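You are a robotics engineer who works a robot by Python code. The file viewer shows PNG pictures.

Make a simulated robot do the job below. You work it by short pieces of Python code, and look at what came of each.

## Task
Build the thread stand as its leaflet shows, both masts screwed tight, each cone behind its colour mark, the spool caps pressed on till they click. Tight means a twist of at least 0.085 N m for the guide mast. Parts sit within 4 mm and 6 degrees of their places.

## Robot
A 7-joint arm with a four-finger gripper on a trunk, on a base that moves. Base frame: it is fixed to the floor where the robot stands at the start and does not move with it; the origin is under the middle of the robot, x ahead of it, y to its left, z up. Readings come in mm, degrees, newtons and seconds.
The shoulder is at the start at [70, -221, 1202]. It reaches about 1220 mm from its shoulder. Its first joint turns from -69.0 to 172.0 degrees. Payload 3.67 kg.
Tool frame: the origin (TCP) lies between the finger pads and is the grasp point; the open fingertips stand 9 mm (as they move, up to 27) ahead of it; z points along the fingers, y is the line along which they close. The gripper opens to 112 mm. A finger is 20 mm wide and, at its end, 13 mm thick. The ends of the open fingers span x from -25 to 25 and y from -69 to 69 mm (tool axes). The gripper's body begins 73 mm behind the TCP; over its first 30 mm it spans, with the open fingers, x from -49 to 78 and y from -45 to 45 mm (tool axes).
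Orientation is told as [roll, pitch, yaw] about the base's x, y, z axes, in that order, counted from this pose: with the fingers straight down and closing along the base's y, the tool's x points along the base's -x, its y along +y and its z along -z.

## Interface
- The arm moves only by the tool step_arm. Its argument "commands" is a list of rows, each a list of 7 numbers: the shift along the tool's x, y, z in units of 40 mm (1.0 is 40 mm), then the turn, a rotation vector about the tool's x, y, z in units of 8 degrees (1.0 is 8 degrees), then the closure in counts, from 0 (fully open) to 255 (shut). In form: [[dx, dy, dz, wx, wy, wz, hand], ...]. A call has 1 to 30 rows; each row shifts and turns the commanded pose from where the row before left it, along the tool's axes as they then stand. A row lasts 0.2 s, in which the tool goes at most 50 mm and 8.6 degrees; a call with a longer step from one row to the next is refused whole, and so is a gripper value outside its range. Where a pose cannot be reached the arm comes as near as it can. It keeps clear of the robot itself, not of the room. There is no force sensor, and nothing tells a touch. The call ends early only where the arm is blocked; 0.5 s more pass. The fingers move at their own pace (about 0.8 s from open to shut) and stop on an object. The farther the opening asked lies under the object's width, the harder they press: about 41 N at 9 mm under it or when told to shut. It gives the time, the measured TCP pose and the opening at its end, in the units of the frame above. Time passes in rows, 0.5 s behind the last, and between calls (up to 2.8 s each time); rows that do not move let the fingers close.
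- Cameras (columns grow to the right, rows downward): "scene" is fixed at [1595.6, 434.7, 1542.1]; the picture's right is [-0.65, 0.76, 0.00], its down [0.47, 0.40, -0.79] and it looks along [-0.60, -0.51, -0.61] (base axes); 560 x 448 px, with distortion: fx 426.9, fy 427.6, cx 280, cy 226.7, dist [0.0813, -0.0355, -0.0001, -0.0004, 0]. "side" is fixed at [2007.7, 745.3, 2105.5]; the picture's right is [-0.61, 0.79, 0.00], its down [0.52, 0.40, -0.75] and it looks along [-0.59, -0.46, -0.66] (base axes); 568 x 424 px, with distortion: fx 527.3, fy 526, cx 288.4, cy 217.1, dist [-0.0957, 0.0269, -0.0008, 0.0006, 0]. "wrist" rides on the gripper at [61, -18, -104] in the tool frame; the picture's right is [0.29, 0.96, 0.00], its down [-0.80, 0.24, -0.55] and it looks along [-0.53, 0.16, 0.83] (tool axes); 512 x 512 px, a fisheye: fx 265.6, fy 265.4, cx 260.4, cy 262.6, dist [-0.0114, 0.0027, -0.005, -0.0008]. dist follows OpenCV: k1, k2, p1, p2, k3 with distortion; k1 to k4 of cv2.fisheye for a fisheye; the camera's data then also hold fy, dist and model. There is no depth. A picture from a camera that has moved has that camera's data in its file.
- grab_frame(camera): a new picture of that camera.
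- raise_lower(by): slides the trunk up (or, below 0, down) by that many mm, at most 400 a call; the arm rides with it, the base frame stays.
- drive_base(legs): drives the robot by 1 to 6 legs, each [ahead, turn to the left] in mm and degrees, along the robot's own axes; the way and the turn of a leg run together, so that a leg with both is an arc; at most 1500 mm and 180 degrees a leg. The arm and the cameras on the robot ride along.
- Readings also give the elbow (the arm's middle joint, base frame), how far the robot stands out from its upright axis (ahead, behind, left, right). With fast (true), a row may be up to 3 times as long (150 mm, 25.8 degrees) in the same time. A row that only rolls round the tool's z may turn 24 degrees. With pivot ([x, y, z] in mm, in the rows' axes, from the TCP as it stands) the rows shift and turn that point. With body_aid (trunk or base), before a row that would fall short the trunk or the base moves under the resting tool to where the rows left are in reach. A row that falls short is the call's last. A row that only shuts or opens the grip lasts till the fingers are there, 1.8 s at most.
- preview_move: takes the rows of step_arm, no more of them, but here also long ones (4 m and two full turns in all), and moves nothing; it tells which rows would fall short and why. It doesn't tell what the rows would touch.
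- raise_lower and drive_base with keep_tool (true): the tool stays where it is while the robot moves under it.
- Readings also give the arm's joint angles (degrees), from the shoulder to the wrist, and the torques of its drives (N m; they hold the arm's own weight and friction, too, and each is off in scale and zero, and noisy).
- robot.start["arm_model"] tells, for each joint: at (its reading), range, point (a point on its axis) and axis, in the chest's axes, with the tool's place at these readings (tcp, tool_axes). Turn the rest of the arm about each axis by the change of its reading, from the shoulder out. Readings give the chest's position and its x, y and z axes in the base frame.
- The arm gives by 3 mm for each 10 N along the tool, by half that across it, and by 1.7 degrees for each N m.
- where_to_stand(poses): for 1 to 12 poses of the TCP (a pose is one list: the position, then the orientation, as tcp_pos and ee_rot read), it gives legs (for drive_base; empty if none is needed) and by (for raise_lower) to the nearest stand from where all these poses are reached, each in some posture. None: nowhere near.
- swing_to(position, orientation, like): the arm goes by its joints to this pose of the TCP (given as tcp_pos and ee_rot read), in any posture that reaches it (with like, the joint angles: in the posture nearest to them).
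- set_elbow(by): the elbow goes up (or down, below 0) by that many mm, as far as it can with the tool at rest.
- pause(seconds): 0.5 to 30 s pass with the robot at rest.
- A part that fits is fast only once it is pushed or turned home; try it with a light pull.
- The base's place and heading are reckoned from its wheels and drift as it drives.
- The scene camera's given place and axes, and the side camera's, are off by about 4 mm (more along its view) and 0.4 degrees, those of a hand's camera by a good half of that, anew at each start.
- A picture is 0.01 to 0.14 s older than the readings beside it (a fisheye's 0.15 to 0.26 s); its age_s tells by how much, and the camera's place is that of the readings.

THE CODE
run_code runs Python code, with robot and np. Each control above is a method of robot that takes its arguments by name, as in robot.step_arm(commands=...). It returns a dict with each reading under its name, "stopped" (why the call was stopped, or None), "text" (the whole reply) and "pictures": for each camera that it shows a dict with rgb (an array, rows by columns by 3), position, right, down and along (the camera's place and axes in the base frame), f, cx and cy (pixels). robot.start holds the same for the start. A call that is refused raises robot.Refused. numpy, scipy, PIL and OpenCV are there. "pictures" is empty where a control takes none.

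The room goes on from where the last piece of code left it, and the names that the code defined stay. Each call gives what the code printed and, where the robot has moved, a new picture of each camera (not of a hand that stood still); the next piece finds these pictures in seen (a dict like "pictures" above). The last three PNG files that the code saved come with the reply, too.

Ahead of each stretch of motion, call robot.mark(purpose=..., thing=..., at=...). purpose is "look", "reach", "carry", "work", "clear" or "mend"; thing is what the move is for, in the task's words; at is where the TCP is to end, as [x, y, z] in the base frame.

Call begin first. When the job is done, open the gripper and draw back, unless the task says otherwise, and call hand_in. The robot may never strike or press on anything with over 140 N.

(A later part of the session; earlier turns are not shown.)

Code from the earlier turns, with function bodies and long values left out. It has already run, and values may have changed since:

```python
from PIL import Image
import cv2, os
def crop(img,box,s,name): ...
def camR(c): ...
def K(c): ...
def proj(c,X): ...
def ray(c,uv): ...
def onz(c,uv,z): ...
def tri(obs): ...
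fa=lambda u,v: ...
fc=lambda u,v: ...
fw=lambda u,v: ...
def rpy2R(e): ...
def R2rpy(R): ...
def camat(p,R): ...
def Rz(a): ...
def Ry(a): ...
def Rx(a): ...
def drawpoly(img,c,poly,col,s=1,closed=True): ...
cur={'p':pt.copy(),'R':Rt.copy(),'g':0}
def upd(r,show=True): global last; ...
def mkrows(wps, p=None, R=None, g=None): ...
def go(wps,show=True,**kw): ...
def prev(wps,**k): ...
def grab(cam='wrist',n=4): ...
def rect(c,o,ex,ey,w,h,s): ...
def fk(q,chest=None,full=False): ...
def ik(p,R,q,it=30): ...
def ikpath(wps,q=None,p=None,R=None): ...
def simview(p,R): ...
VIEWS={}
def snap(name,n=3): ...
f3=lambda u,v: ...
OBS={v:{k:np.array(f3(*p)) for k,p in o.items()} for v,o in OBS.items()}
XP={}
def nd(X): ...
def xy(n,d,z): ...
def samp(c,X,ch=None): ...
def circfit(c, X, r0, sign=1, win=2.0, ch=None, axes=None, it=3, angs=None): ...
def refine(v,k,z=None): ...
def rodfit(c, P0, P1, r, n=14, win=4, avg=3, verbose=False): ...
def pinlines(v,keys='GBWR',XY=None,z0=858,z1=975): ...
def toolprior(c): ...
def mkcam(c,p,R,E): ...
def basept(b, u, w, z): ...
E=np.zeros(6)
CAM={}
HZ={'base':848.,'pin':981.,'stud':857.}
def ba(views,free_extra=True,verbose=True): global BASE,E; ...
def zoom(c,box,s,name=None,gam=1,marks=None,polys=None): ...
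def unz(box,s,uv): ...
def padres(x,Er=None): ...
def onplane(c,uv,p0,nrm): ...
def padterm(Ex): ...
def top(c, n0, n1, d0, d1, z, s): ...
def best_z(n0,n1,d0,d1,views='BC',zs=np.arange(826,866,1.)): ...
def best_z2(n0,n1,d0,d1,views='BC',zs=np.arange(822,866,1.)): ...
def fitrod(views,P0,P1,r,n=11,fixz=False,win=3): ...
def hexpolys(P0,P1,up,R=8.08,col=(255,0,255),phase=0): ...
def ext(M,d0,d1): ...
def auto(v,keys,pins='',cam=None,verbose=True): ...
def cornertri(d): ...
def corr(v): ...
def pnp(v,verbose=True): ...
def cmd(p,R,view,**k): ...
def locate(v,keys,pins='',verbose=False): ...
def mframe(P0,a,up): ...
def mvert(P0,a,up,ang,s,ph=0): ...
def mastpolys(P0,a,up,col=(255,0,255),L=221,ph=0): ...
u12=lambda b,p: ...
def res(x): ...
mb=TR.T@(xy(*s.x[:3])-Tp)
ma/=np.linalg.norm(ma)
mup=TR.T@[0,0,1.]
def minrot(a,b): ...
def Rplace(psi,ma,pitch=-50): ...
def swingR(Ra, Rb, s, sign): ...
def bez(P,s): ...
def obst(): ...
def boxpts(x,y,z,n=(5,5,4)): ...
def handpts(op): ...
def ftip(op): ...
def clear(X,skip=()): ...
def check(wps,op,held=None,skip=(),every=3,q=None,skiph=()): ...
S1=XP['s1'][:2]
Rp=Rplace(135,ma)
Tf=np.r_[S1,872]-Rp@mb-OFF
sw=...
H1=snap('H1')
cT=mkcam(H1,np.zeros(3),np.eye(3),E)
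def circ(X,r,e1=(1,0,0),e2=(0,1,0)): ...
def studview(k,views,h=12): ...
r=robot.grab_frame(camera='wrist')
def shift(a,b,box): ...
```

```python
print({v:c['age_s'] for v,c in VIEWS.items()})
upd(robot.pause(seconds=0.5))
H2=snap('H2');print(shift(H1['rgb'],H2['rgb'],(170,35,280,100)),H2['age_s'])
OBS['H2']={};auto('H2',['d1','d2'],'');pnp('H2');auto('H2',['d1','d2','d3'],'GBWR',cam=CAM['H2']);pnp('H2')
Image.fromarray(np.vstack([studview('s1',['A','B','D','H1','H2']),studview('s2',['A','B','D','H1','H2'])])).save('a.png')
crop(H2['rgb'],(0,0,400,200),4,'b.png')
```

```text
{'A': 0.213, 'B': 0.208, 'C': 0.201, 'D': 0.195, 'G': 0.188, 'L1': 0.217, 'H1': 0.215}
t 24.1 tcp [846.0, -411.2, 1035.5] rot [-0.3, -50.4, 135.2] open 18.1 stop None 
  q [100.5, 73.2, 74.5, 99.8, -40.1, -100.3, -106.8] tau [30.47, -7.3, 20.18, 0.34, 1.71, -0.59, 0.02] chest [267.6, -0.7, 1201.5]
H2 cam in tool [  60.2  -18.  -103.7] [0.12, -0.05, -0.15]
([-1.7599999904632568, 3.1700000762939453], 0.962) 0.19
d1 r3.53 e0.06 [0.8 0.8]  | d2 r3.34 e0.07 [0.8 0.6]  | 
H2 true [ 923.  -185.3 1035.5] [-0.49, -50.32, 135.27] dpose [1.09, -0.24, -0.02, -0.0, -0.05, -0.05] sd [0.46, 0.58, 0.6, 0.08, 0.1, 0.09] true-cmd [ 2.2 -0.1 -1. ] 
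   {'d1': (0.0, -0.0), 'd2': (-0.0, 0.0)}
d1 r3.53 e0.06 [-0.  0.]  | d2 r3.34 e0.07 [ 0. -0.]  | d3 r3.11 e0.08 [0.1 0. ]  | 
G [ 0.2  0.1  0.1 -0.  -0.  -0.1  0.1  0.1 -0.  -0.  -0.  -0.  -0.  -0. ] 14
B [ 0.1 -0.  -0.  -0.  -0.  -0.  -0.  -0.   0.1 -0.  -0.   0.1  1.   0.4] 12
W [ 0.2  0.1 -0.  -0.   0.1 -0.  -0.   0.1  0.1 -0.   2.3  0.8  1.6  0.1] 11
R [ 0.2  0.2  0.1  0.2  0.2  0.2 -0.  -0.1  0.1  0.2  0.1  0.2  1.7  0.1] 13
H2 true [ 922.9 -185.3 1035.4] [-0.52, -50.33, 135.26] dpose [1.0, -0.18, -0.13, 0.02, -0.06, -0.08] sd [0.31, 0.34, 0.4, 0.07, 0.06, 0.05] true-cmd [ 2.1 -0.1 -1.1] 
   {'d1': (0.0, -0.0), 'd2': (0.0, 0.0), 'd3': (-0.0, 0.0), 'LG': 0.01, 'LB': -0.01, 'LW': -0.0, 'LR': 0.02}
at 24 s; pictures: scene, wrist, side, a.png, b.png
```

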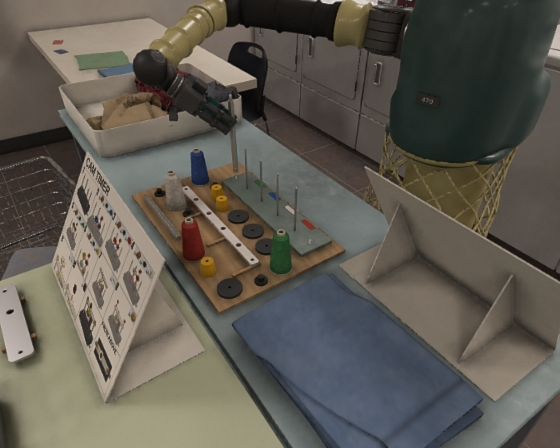

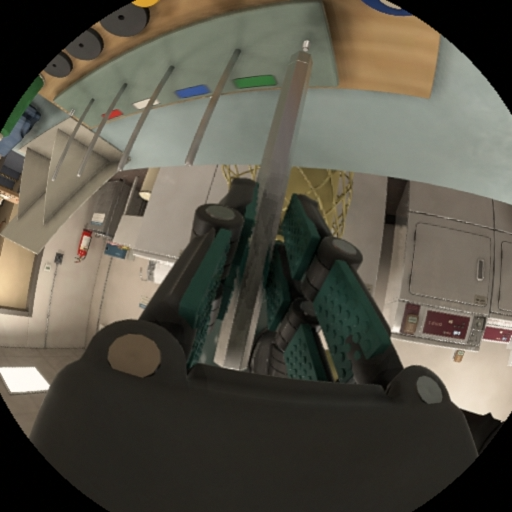

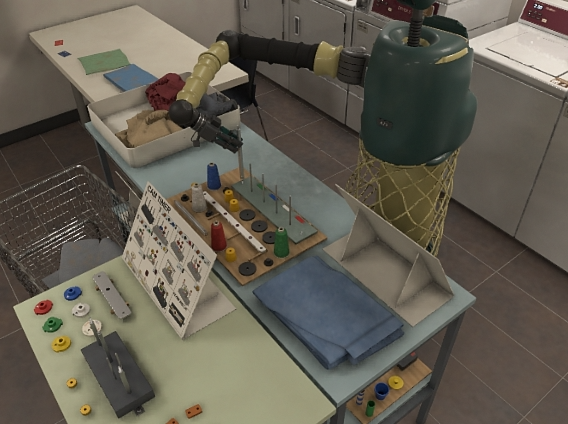

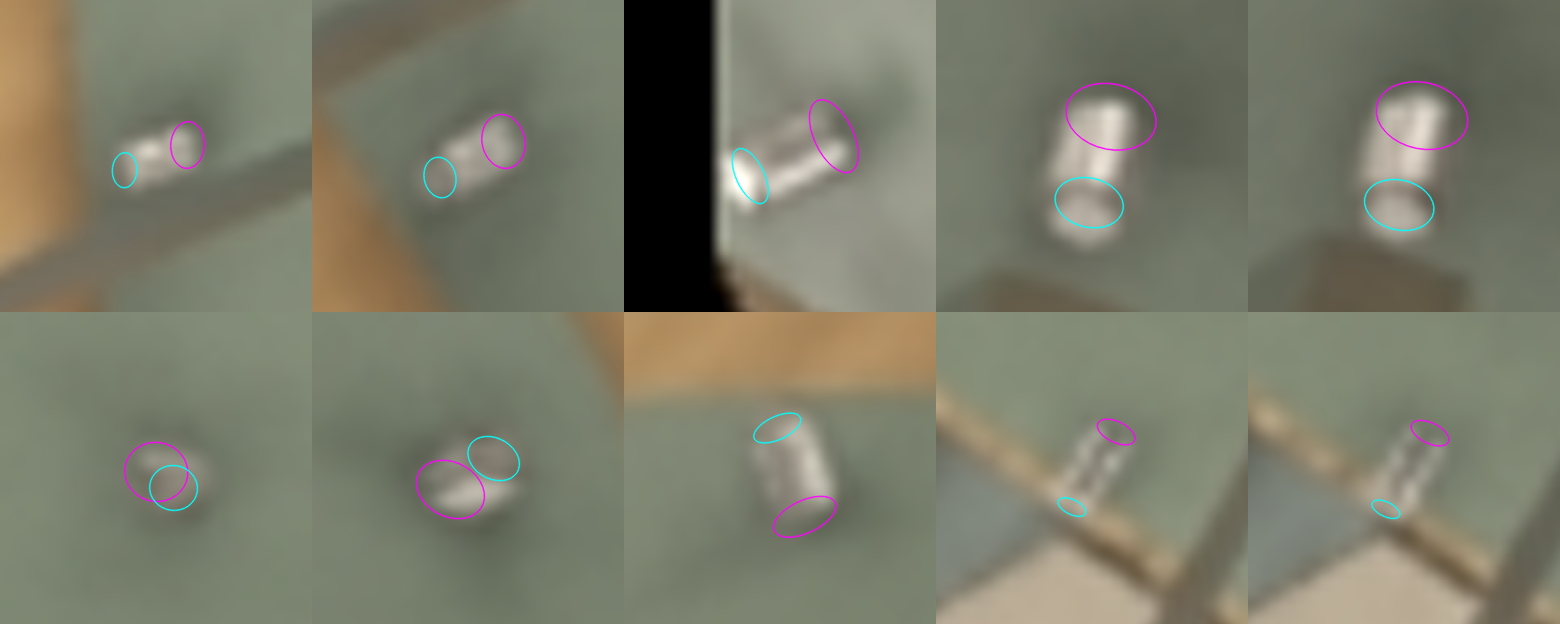

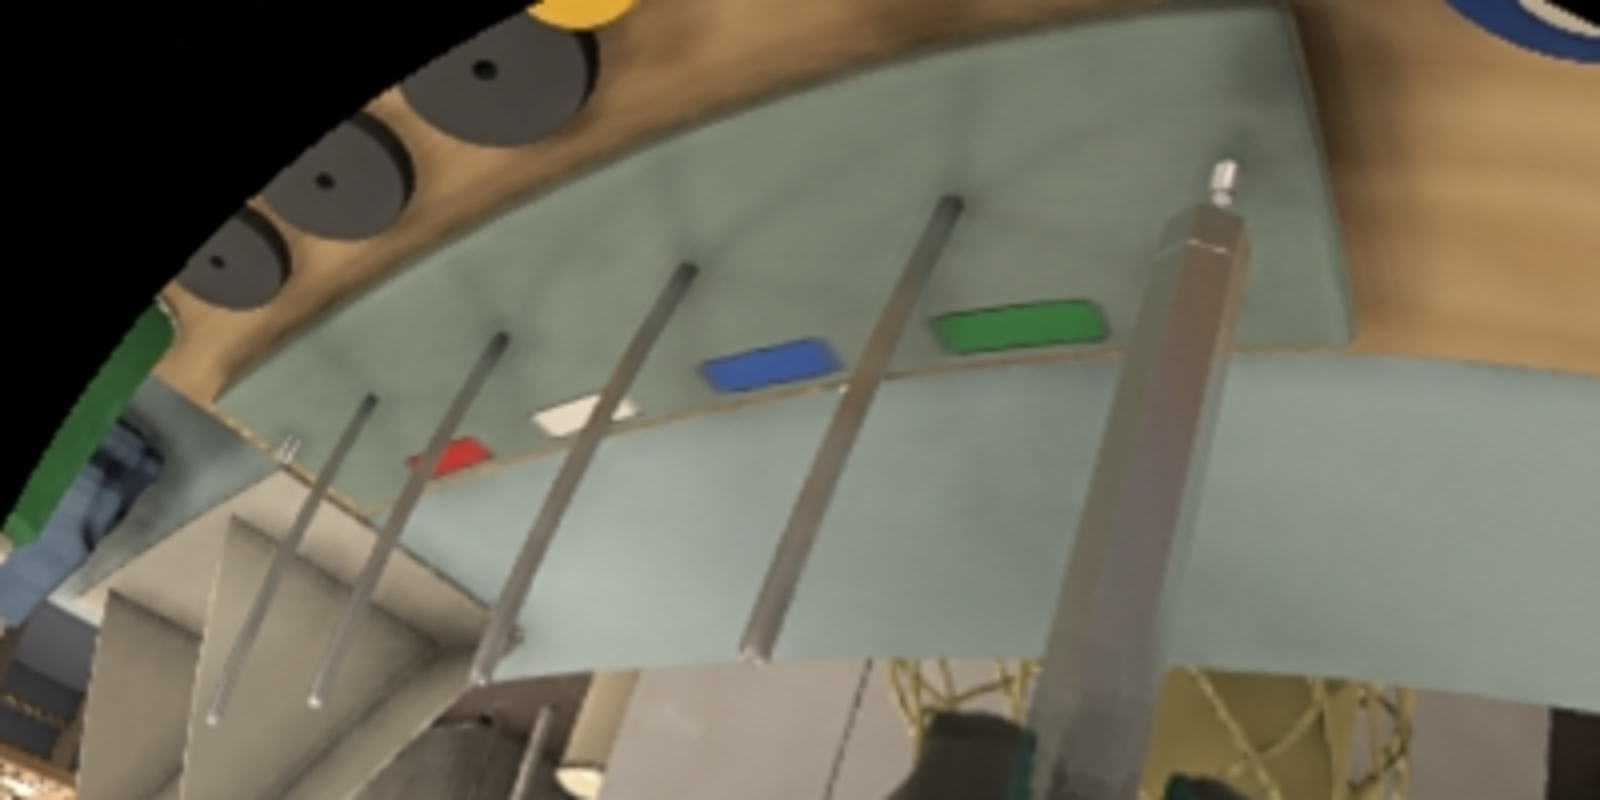

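```python
def toolcam(c): return mkcam(c,np.zeros(3),np.eye(3),E)
def faceprofile(c,mb,ma,mup,name=None):
    cT=toolcam(c);a,e1,e2=mframe(mb,ma,mup)
    im=rect(cT,mb+e2*8-a*10+e1*16,-e1,a,32,130,8)
    for o in(-4.62,4.62): 
        x=int(round((16+o)*8-.5))
        for y in range(0,im.shape[0],40): cv2.line(im,(x,y),(x,y+6),(255,0,255),1)
    for s_ in(0,14): cv2.line(im,(0,int((10+s_)*8)),(60,int((10+s_)*8)),(255,0,255),1)
    out=[]
    for s0,s1 in((1,12),(18,50),(50,90),(90,120)):
        t=np.arange(-8,8.01,.05);G=0
        for ch in((1,0,0),(0,1,0),(0,0,1)):
            I=np.mean([samp(cT,mb+e2*8+a*s_+t[:,None]*e1,ch) for s_ in np.linspace(s0,s1,12)],0);G=G+np.gradient(I)**2
        l=t[(t<-3)&(t>-6.2)][np.argmax(G[(t<-3)&(t>-6.2)])];r=t[(t>3)&(t<6.2)][np.argmax(G[(t>3)&(t<6.2)])];out.append((round(float((l+r)/2),2),round(float(r-l),2)))
    print('face centre along e1',e1.round(2),out)
    return im
Image.fromarray(np.hstack([faceprofile(VIEWS[v],mb,ma,mup) for v in('G','L1','H2')])).save('a.png')
c=CAM['H2'];foot=c['Tp']+c['TR']@mb;ax=c['TR']@ma
print('foot',nd(foot),'stud',nd(XP['s1']),'tilt',np.degrees(nd(ax))[:2].round(2).tolist())
```

```text
face centre along e1 [ 0. -1. -0.] [(0.22, 9.65), (0.22, 9.55), (0.27, 9.55), (0.22, 9.65)]
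face centre along e1 [ 0. -1. -0.] [(0.25, 9.6), (0.22, 9.55), (0.27, 9.55), (0.2, 9.7)]
face centre along e1 [ 0. -1. -0.] [(0.15, 8.9), (0.15, 8.6), (0.45, 9.2), (0.35, 9.3)]
foot [ 902.9 -172.7  871.6] stud [ 902.7 -173.   851.8] tilt [0.07, -0.23]
at 24 s; pictures: a.png
```

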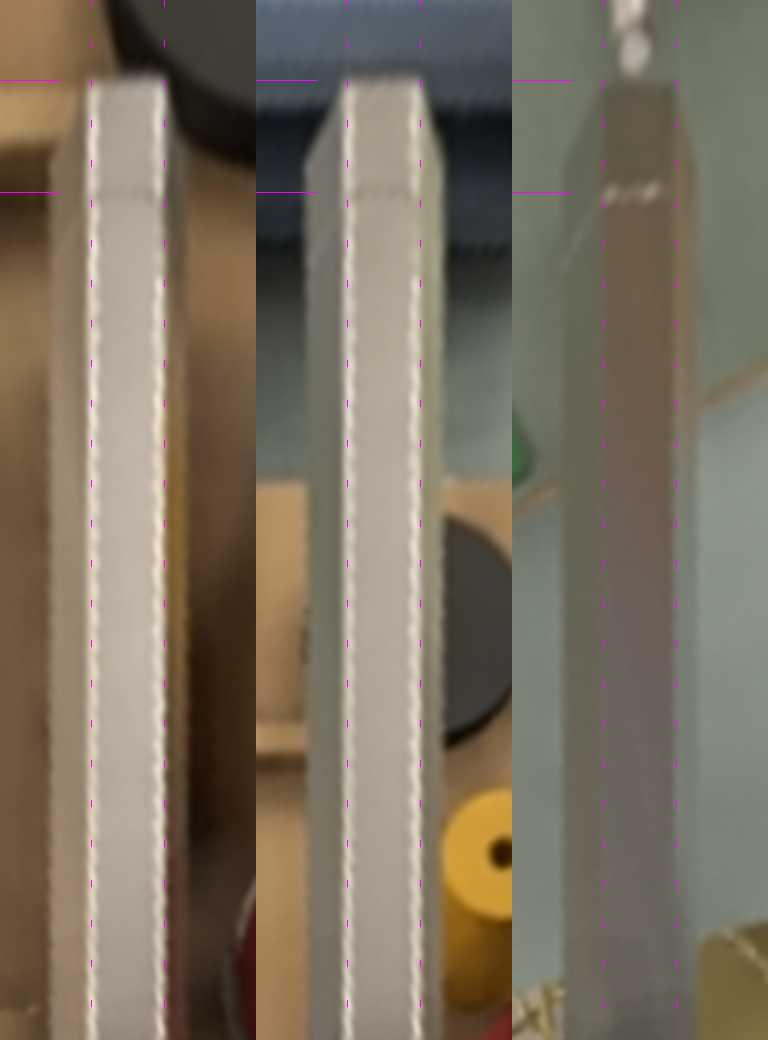

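```python
mb=mb+np.array([0,-0.2,0])
def settle(name,keys=None,pins='',show=True):
    upd(robot.pause(seconds=0.5),show);c=snap(name)
    if keys is not None: return locate(name,keys,pins)
    return c
def mastpose(psi,z,view,S): 
    R=Rplace(psi,ma);return cmd(np.r_[S,z]-R@mb,R,view)
robot.mark(purpose='carry',thing='guide mast',at=(np.r_[S1,852]-Rp@mb).round().tolist())
go([dict(mastpose(135,861,'H2',S1),n=2),dict(mastpose(135,852,'H2',S1),n=4)])
c=settle('H3',['d1','d2','d3'],'GBWR')
foot=c['Tp']+c['TR']@mb;print('foot',nd(foot),'stud',nd(XP['s1']))
Image.fromarray(np.hstack([faceprofile(VIEWS[v],mb,ma,mup) for v in('H2','H3')])).save('a.png')
zoom(c,(265,10,345,90),12,'b.png',polys=[(circ(np.r_[S1,HZ['base']],3),(0,255,255))]);
```

```text
t 25.5 tcp [844.3, -410.9, 1017.1] rot [-0.2, -49.9, 135.1] open 18.1 stop None 
  q [99.7, 73.2, 73.5, 99.9, -41.2, -98.9, -108.0] tau [28.61, -7.22, 20.99, -0.24, 1.83, -0.6, 0.05] chest [267.5, -0.6, 1201.5]
  err [-0.1 -0.6  0.1] [ 0.  -0.1 -0.2] rows 6
t 26.0 tcp [844.2, -410.9, 1017.1] rot [-0.2, -49.9, 135.1] open 18.1 stop None 
  q [99.7, 73.2, 73.5, 99.9, -41.2, -98.9, -108.0] tau [29.95, -7.31, 20.41, -0.27, 1.64, -0.66, -0.12] chest [267.6, -0.6, 1201.5]
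H3 cam in tool [  62.2  -18.9 -104.3] [0.16, -0.13, -0.08]
H3 true [ 922.2 -185.6 1016.6] [-0.39, -49.85, 135.14] dpose [1.04, -0.37, 0.12, 0.05, -0.04, -0.04] sd [0.29, 0.33, 0.39, 0.08, 0.06, 0.05] true-cmd [ 1.9 -0.6 -0.3] 
   {'d1': (0.1, -0.0), 'd2': (-0.0, -0.1), 'd3': (-0.1, 0.1), 'LG': -0.01, 'LB': 0.03, 'LW': -0.0, 'LR': -0.02}
foot [ 903.4 -173.7  852.7] stud [ 902.7 -173.   851.8]
face centre along e1 [ 0. -1. -0.] [(-0.05, 8.9), (-0.05, 8.6), (0.25, 9.2), (0.15, 9.3)]
face centre along e1 [ 0. -1. -0.] [(-0.2, 9.5), (0.05, 8.5), (0.25, 9.1), (0.2, 9.3)]
at 26 s; pictures: scene, wrist, side, a.png, b.png
```

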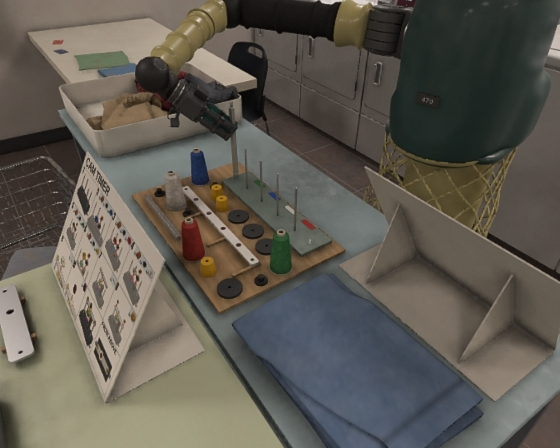

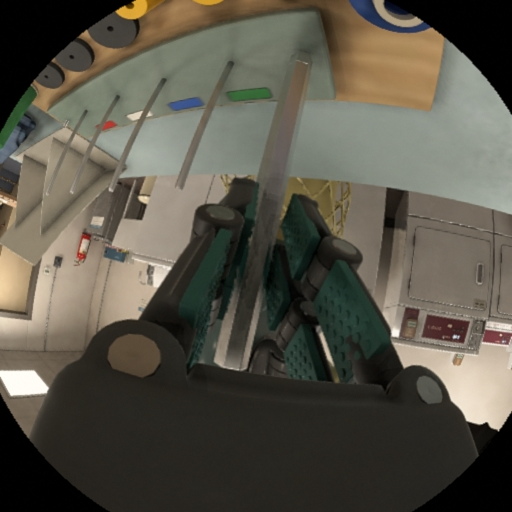

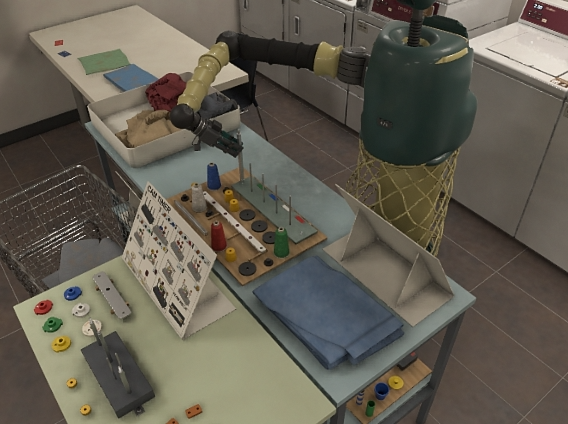

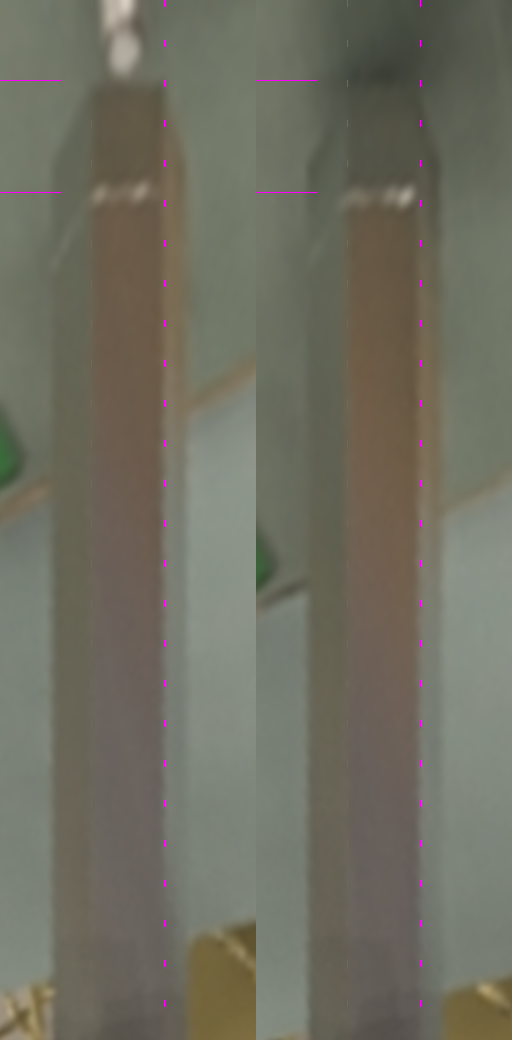

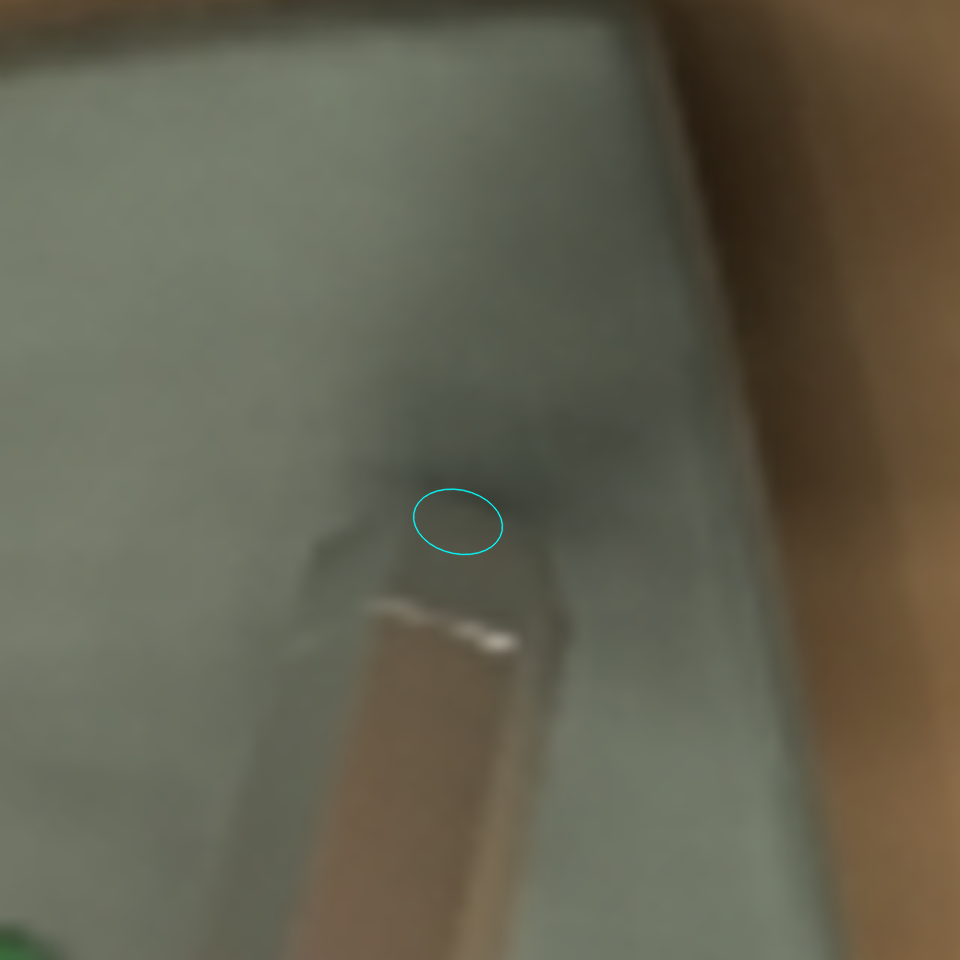

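```python
robot.mark(purpose='carry',thing='guide mast',at=(np.r_[S1,846]-Rp@mb).round().tolist())
go([dict(p=cur['p']+[0,0,-7],n=4)])
c=settle('H4',['d1','d2','d3','y2'],'GBWR')
foot=c['Tp']+c['TR']@mb;print('foot',nd(foot),'stud',nd(XP['s1']))
Image.fromarray(np.hstack([faceprofile(VIEWS[v],mb,ma,mup) for v in('H2','H3','H4')])).save('a.png')
for i in range(3): print(robot.grab_frame(camera='wrist').get('joint torques'))
```

```text
t 27.0 tcp [845.9, -411.2, 1014.3] rot [-0.2, -50.0, 135.0] open 18.1 stop None 
  q [99.5, 73.1, 73.3, 99.7, -41.3, -98.7, -108.3] tau [24.77, -6.44, 16.51, 0.0, 0.45, -0.18, -0.24] chest [267.2, -0.3, 1201.7]
  err [ 1.5 -0.9  4.3] [ 0.1 -0.1 -0.3] rows 4
t 27.5 tcp [845.9, -411.3, 1014.3] rot [-0.2, -50.0, 135.0] open 18.1 stop None 
  q [99.5, 73.1, 73.3, 99.7, -41.3, -98.7, -108.3] tau [26.58, -6.35, 17.43, 0.38, 0.51, -0.27, -0.03] chest [267.7, -0.6, 1201.7]
H4 cam in tool [  62.   -17.4 -103.8] [0.06, 0.06, -0.08]
H4 true [ 923.1 -185.5 1013.4] [-0.34, -49.96, 135.12] dpose [1.06, 0.39, -0.35, 0.02, -0.04, -0.01] sd [0.22, 0.23, 0.31, 0.06, 0.06, 0.04] true-cmd [ 2.7 -0.5  3.4] 
   {'d1': (0.1, -0.0), 'd2': (0.0, -0.0), 'd3': (0.0, 0.1), 'y2': (-0.0, 0.0), 'LG': 0.01, 'LB': 0.0, 'LW': 0.01, 'LR': 0.02}
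foot [ 903.9 -173.6  849.4] stud [ 902.7 -173.   851.8]
face centre along e1 [ 0. -1. -0.] [(-0.05, 8.9), (-0.05, 8.6), (0.25, 9.2), (0.15, 9.3)]
face centre along e1 [ 0. -1. -0.] [(-0.2, 9.5), (0.05, 8.5), (0.25, 9.1), (0.2, 9.3)]
face centre along e1 [ 0. -1. -0.] [(-0.2, 8.6), (-0.2, 8.6), (0.1, 9.1), (0.1, 9.3)]
None
None
None
at 28 s; pictures: scene, wrist, side, a.png
```

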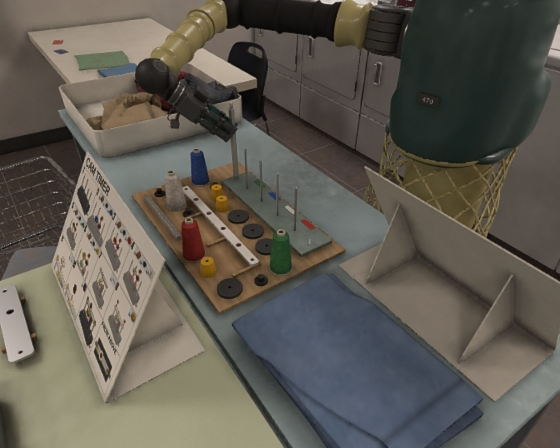

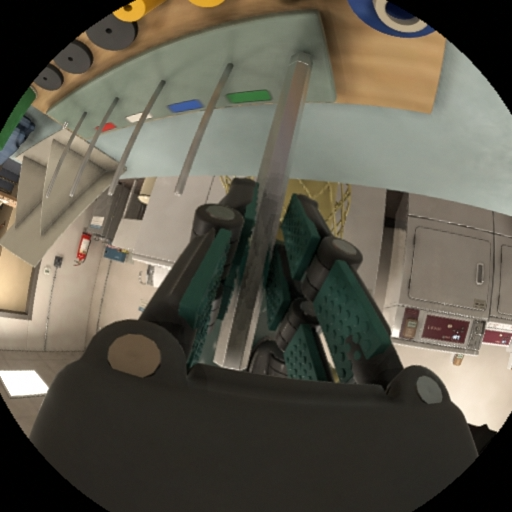

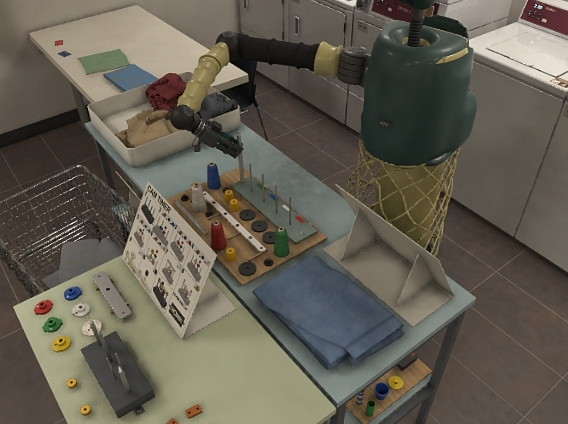

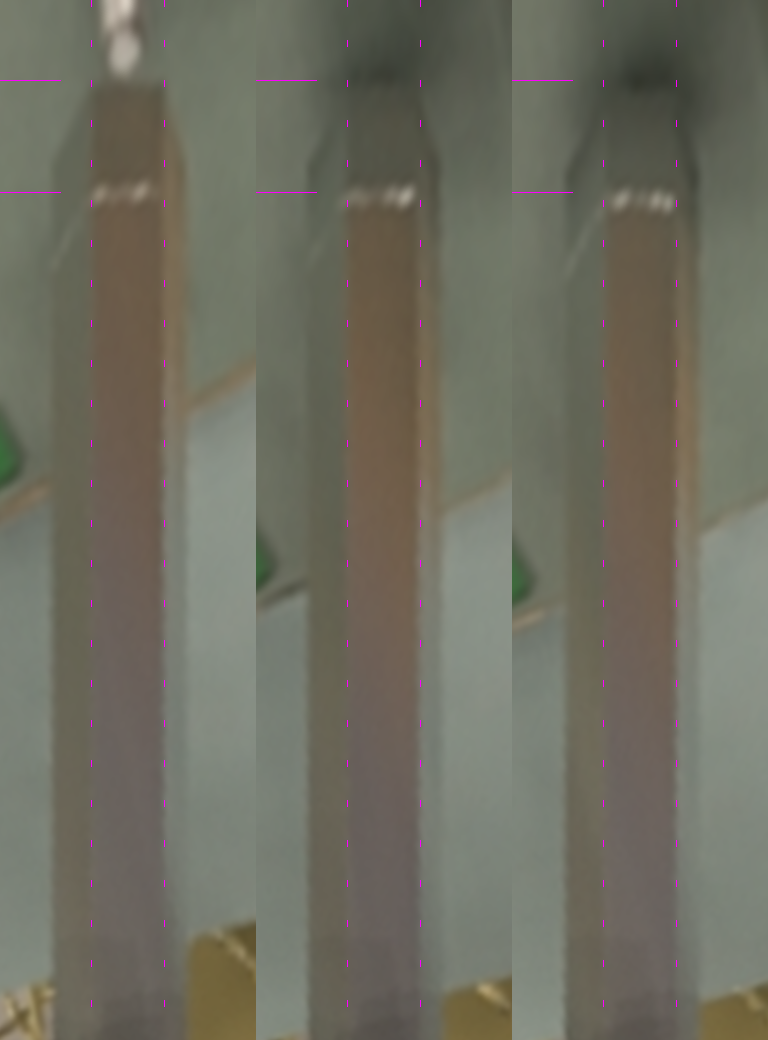

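```python
footc=cur['p']+cur['R']@mb; Rs=cur['R'].copy()
print(nd(footc))
def orbit(p,R,center,angles,dz=0):
    out=[]
    for i,a in enumerate(angles):
        out.append(dict(p=center+Rz(a)@(p-center)+[0,0,dz*(i+1)/len(angles)],R=Rz(a)@R,n=1))
    return out
orb=orbit(cur['p'],Rs,footc,-np.arange(1,13)*8.,dz=0)
check(orb,18,None,every=4);prev(orb)
robot.mark(purpose='work',thing='guide mast',at=orb[-1]['p'].round().tolist())
go(orb)
c=settle('H5')
crop(c['rgb'],(0,0,512,400),3,'a.png')
```

```text
[ 900.8 -173.6  846.1]
0 [ 918.6 -187.6 1010. ] [ -0. -50. 127.] step 3 8.0 q [  99.   76.   73.  101.  -41.  -94. -104.] hand (49, 'pinG') held (999, '') 
4 [ 908.5 -194.9 1010. ] [ -0. -50.  95.] step 3 8.0 q [101.  88.  73. 111. -42. -73. -83.] hand (57, 'pinG') held (999, '') 
8 [ 896.  -195.8 1010. ] [ -0. -50.  63.] step 3 8.0 q [100.  99.  75. 124. -57. -50. -53.] hand (59, 'pinG') held (999, '') 
11 [ 887.4 -191.9 1010. ] [ -0. -50.  39.] step 3 8.0 q [ 96. 103.  78. 135. -86. -37. -12.] hand (53, 'pinG') held (999, '') 
min joint margin 9 hand (49, 'pinG') held (999, '')
12 every row is in reach
t 30.3 tcp [813.0, -409.6, 1013.0] rot [-0.5, -50.6, 39.6] open 18.1 stop None 
  q [93.6, 103.6, 80.4, 134.7, -85.1, -36.3, -13.2] tau [5.48, -3.73, 14.13, 1.76, 0.51, -0.03, 0.01] chest [267.5, -0.9, 1199.7]
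  err [ 2.2 -0.9  3. ] [ 0.2 -0.7  0.1] rows 12
t 30.8 tcp [813.0, -409.6, 1013.0] rot [-0.5, -50.6, 39.7] open 18.1 stop None 
  q [93.6, 103.6, 80.3, 134.7, -85.0, -36.2, -13.4] tau [4.01, -1.86, 14.43, 2.46, 0.19, -0.24, 0.06] chest [267.5, -1.1, 1200.2]
H5 cam in tool [  60.   -17.8 -104.4] [0.03, 0.06, -0.04]
at 31 s; pictures: scene, wrist, side, a.png
```

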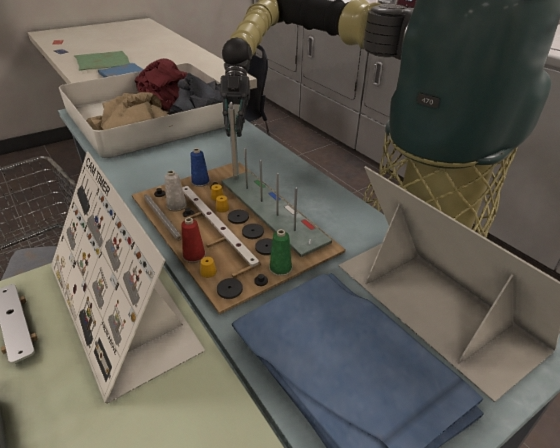

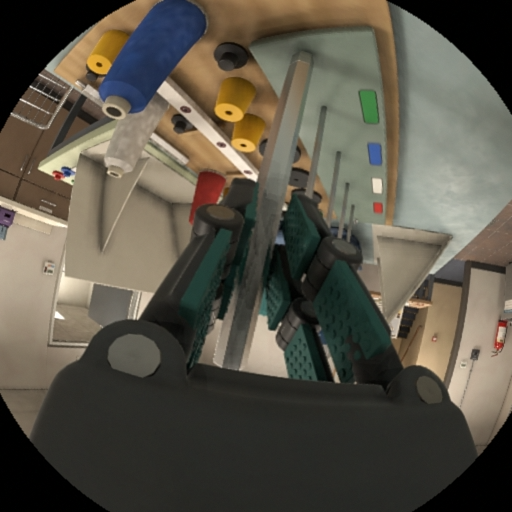

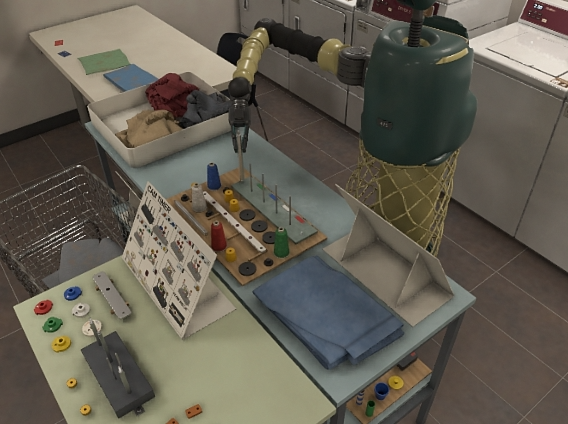

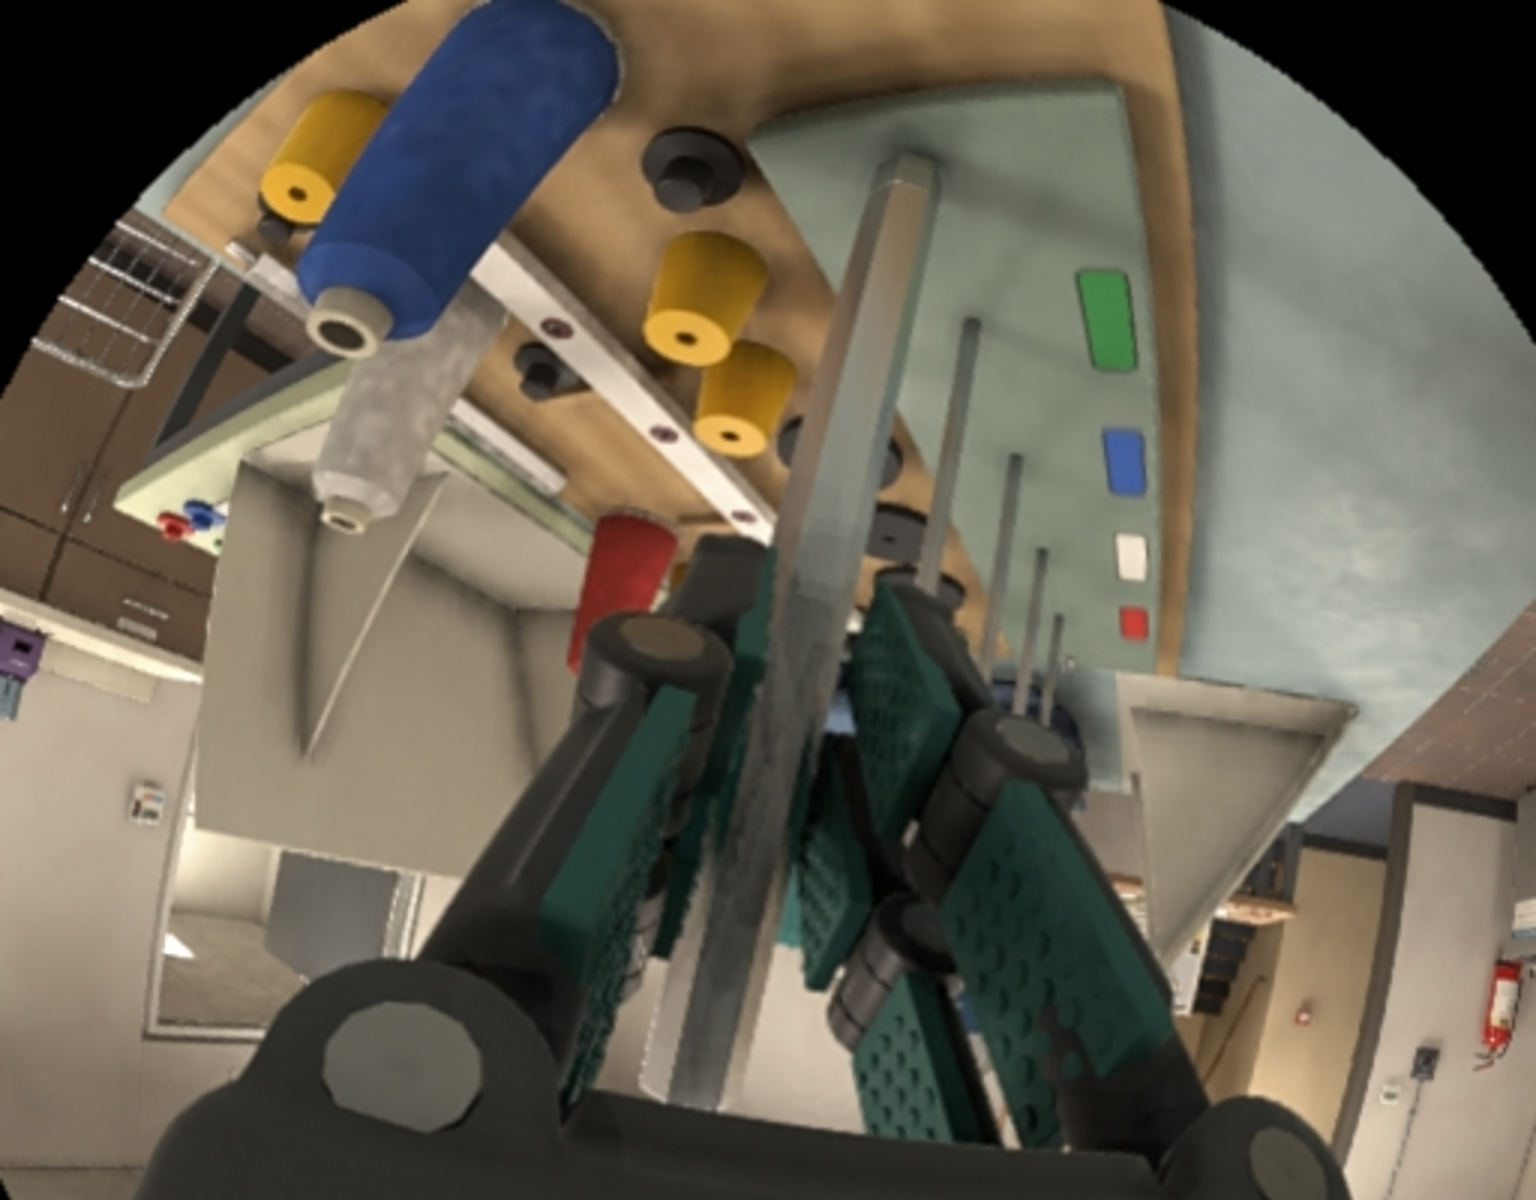

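```python
c=locate('H5',['y1','y2','e1','e2','e3','cBlue','cWhite'],'GB')
foot=c['Tp']+c['TR']@mb;print('foot',nd(foot),'stud',nd(XP['s1']),'tilt',np.degrees(nd(c['TR']@ma))[:2].round(2).tolist())
Image.fromarray(np.hstack([faceprofile(VIEWS[v],mb,ma,mup) for v in('H2','H4','H5')])).save('a.png')
OBS['H5']['y4']=np.array(f3(297,194));refine('H5','y4',866)
OBS['H5'].update(mG=np.array(f3(1107,319)),mB=np.array(f3(1124,462)),mW=np.array(f3(1131,557)),mR=np.array(f3(1133,623)))
for v in('H1','L1'): pass
ba(['A','B','C','D','G','H2','H3','H4','H5'],verbose=False)
print({k:nd(XP[k]).tolist() for k in('y4','y1','cBlue','s1','s2')})
for v in('H2','H3','H4','H5'): c=CAM[v];print(v,nd(c['Tp']+c['TR']@mb))
```

```text
H5 true [ 888.6 -191.7 1012.4] [-0.61, -50.52, 39.84] dpose [-0.93, 0.59, -0.95, -0.08, 0.01, 0.02] sd [0.18, 0.26, 0.27, 0.07, 0.07, 0.05] true-cmd [1.2 0.3 2.5] 
   {'y1': (0.0, -0.2), 'y2': (-0.1, -0.1), 'e1': (-0.1, -0.1), 'e2': (-0.1, -0.0), 'e3': (0.1, 0.2), 'cBlue': (0.4, 0.4), 'LG': 0.01, 'LB': -0.03}
foot [ 903.6 -172.7  848.8] stud [ 902.7 -173.   851.8] tilt [-0.39, -0.17]
face centre along e1 [ 0. -1. -0.] [(-0.05, 8.9), (-0.05, 8.6), (0.25, 9.2), (0.15, 9.3)]
face centre along e1 [ 0. -1. -0.] [(-0.2, 8.6), (-0.2, 8.6), (0.1, 9.1), (0.1, 9.3)]
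face centre along e1 [ 0. -1. -0.] [(-0.65, 9.1), (-0.45, 9.1), (-0.43, 9.15), (-0.25, 9.1)]
H5 y4 r 3.61 e 0.06 [-0.03, -0.05] | E [-0.71, -0.91, 5.39, -0.16, 0.11, -0.09] sd [0.15, 0.18, 0.19, 0.05, 0.04, 0.06]
base [876.77, -215.37, -14.64] [843.9 976.4 852.1  43.8] sd [0.31, 0.28, 0.06, 0.46, 0.38, 1.33, 0.2] {'c': np.float64(941.5), 'd': np.float64(838.3), 'e': np.float64(847.5), 'y': np.float64(866.4)}
A dpose [-0.56, 0.04, 0.19, 0.08, -0.08, 0.01] true-cmd [ 1.5 -0.2 -2. ] [0.05, -0.11, 0.32]
B dpose [-0.23, -0.33, 0.3, 0.08, -0.02, -0.03] true-cmd [ 1.9 -1.4  0.6] [0.31, -0.05, 0.07]
C dpose [1.26, -0.12, -0.1, 0.0, 0.03, -0.04] true-cmd [ 2.7 -0.  -0.3] [0.16, -0.16, 0.25]
D dpose [-0.1, 0.4, 0.53, 0.01, -0.02, -0.0] true-cmd [ 0.6 -0.7 -0.2] [0.16, -0.04, 0.12]
G dpose [-0.98, -0.27, -0.54, -0.03, 0.03, -0.01] true-cmd [ 1.2  1.1 -1. ] [0.05, -0.18, 0.06]
H2 dpose [0.52, -0.1, 0.04, 0.01, -0.04, -0.06] true-cmd [ 1.5 -0.5 -1. ] [0.23, 0.03, -0.12]
H3 dpose [0.59, -0.3, 0.31, 0.05, -0.02, -0.01] true-cmd [ 1.2 -1.  -0.2] [0.07, -0.24, -0.28]
H4 dpose [0.61, 0.44, -0.17, 0.02, -0.02, 0.01] true-cmd [ 2.1 -1.2  3.6] [0.12, -0.14, -0.25]
H5 dpose [-1.18, 0.26, -0.63, -0.01, 0.02, 0.08] true-cmd [ 0.9 -0.4  2.8] [0.12, -0.64, 0.28]
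{'y4': [1066.9376098835346, -253.53556489897895, 866.4245443147195], 'y1': [988.3652184633531, -135.69841051002817, 866.4245443147195], 'cBlue': [991.5426889860657, -238.61147695290768, 941.5254102311508], 's1': [902.4685717389287, -173.2003378299416, 852.1132400247609], 's2': [903.0465946078607, 196.79921066919226, 852.1132400247609]}
H2 [ 902.5 -172.6  871.8]
H3 [ 902.8 -173.8  852.9]
H4 [ 903.4 -173.7  849.6]
H5 [ 903.4 -172.9  849.1]
at 31 s; pictures: a.png
```

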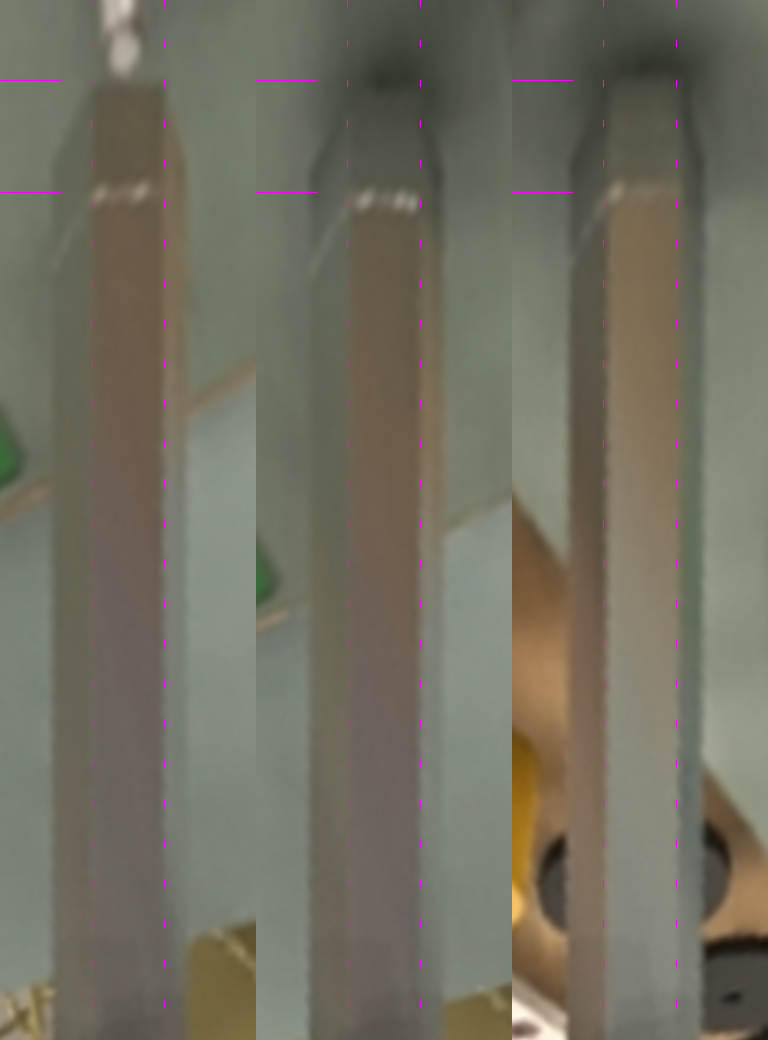

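```python
S1=XP['s1'][:2].copy()
c=CAM['H5'];print(R2rpy(c['TR']),R2rpy(cur['R']))
def g_of(op): return float(np.clip(255*(1-op/112.3),0,255))
OFF=np.array([1.4,-0.4,-0.6])
def regrip_path(S,psi0,psi1,z1,N,op=46):
    p0=cur['p'].copy();R0_=cur['R'].copy();off0=Rz(-psi0)@(p0+OFF-np.r_[S,0]);out=[]
    for i in range(1,N+1):
        s=i/N;sp=min(1,s*1.5);sp=sp*(2-sp)*.5+sp*.5
        psi=psi0+(psi1-psi0)*(s*.6+.4*s*s);pit=-50*(1-sp)
        off=np.array([off0[0]*(1-sp),off0[1]*(1-sp),off0[2]+(z1-off0[2])*min(1,sp*1.2)])
        out.append(dict(p=np.r_[S,0]+Rz(psi)@off-OFF,R=rpy2R((0,pit,psi)),n=1,g=g_of(op)))
    return out
for psi1 in(160,):
    w=regrip_path(S1,39.5,psi1,1050,21);q=check(w,46,None,every=3)
    prev(w)
    for x in w[::4]:
        print((x['R'].T@(np.r_[S1,1085]-x['p']-OFF)),end=' ')
```

```text
[ -0.5 -50.6  39.8] [ -0.  -50.   39.2]
0 [ 889.9 -190.7 1015.1] [  0. -45.  43.] step 6 6.5 q [ 94. 101.  83. 133. -82. -44. -16.] hand (54, 'pinG') held (999, '') 
3 [ 896.1 -186.4 1028.9] [  0. -31.  55.] step 5 6.1 q [ 96.  93.  87. 129. -77. -64. -22.] hand (57, 'pinG') held (999, '') 
6 [ 900.  -181.8 1040.4] [ -0. -19.  69.] step 4 6.1 q [ 97.  87.  89. 125. -77. -79. -31.] hand (64, 'pinG') held (999, '') 
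9 [ 901.7 -177.4 1049.8] [ 0. -9. 85.] step 3 6.3 q [ 99.  81.  89. 124. -78. -89. -42.] hand (64, 'pinG') held (999, '') 
12 [ 901.4 -174.  1050.6] [  0.  -2. 103.] step 1 6.5 q [ 99.  78.  89. 125. -82. -94. -56.] hand (57, 'pinG') held (999, '') 
15 [ 901.  -173.2 1050.6] [  0.   0. 123.] step 0 6.8 q [ 99.  78.  89. 125. -84. -95. -75.] hand (52, 'pinG') held (999, '') 
18 [ 901.  -173.2 1050.6] [  0.   0. 144.] step 0 7.5 q [ 99.  78.  89. 125. -84. -96. -97.] hand (53, 'pinG') held (999, '') 
20 [ 901.  -173.2 1050.6] [  0.   0. 160.] step 0 7.9 q [  99.   78.   90.  125.  -84.  -96. -112.] hand (55, 'pinG') held (999, '') 
min joint margin 11 hand (52, 'pinG') held (999, '')
21 every row is in reach
[-64.4   0.  -35.5] [-34.3   0.  -41.7] [-13.6   0.  -36.7] [ -2.1   0.  -35. ] [ -0.   0. -35.] [ -0.  -0. -35.]
at 31 s; pictures: scene, wrist, side
```

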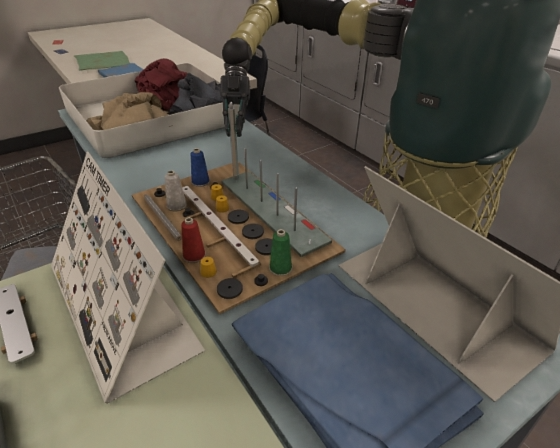

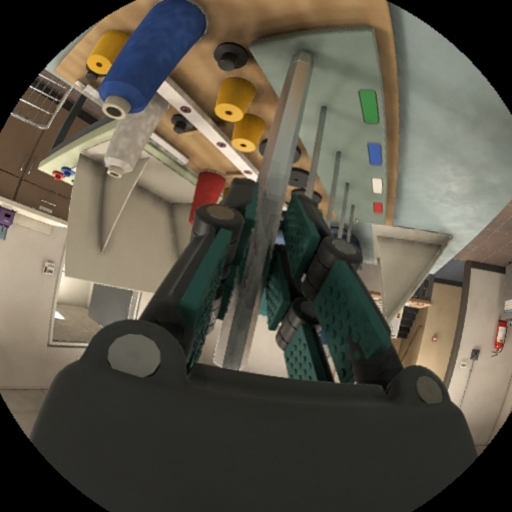

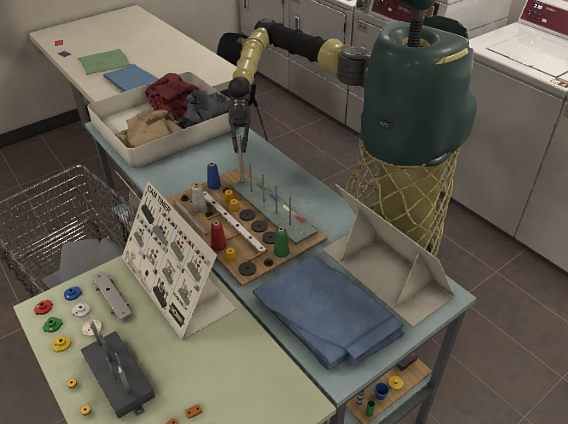

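```python
def regrip_path(S,psi0,psi1,z1,N,op=46,pit0=-50):
    p0=cur['p'].copy();off0=Rz(-psi0)@(p0+OFF-np.r_[S,0]);out=[]
    for i in range(1,N+1):
        s=i/N;sp=min(1,s*1.25);sp=sp*(2-sp)*.4+sp*.6
        psi=psi0+(psi1-psi0)*(s*.8+.2*s*s);pit=pit0*(1-sp)
        off=np.array([off0[0]*(1-sp),off0[1]*(1-sp),off0[2]+(z1-off0[2])*min(1,sp*1.2)])
        out.append(dict(p=np.r_[S,0]+Rz(psi)@off-OFF,R=rpy2R((0,pit,psi)),n=1,g=g_of(op)))
    return out
robot.mark(purpose='reach',thing='guide mast',at=[*S1.round().tolist(),1050])
w=regrip_path(S1,39.3,159.6,1050,18,op=44)
rows,_,_,_=mkrows(w);print(np.linalg.norm(np.array(rows)[:,3:6],axis=1).max()*8)
go([dict(g=g_of(44),n=1)]+w)
c=settle('T1');crop(c['rgb'],(0,0,512,400),3,'a.png')
```

```text
7.945740740740744
t 35.2 tcp [828.3, -395.6, 1050.1] rot [-0.3, 0.1, 159.6] open 44.0 stop None 
  q [99.8, 78.3, 87.9, 125.5, -84.0, -94.7, -112.1] tau [22.41, -4.85, 16.93, -0.65, 0.15, -0.16, -0.05] chest [266.6, -0.3, 1204.7]
  err [-0.3 -1.6 -0.5] [ 0.2 -0.2  0. ] rows 19
t 35.7 tcp [828.3, -395.7, 1050.1] rot [-0.3, 0.1, 159.5] open 44.0 stop None 
  q [99.8, 78.3, 87.9, 125.5, -84.0, -94.7, -111.9] tau [24.3, -5.65, 17.09, -0.47, 0.24, 0.06, 0.0] chest [266.6, -0.3, 1204.7]
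T1 cam in tool [  60.9  -18.8 -103.1] [-0.01, -0.01, -0.0]
at 36 s; pictures: scene, wrist, side, a.png
```

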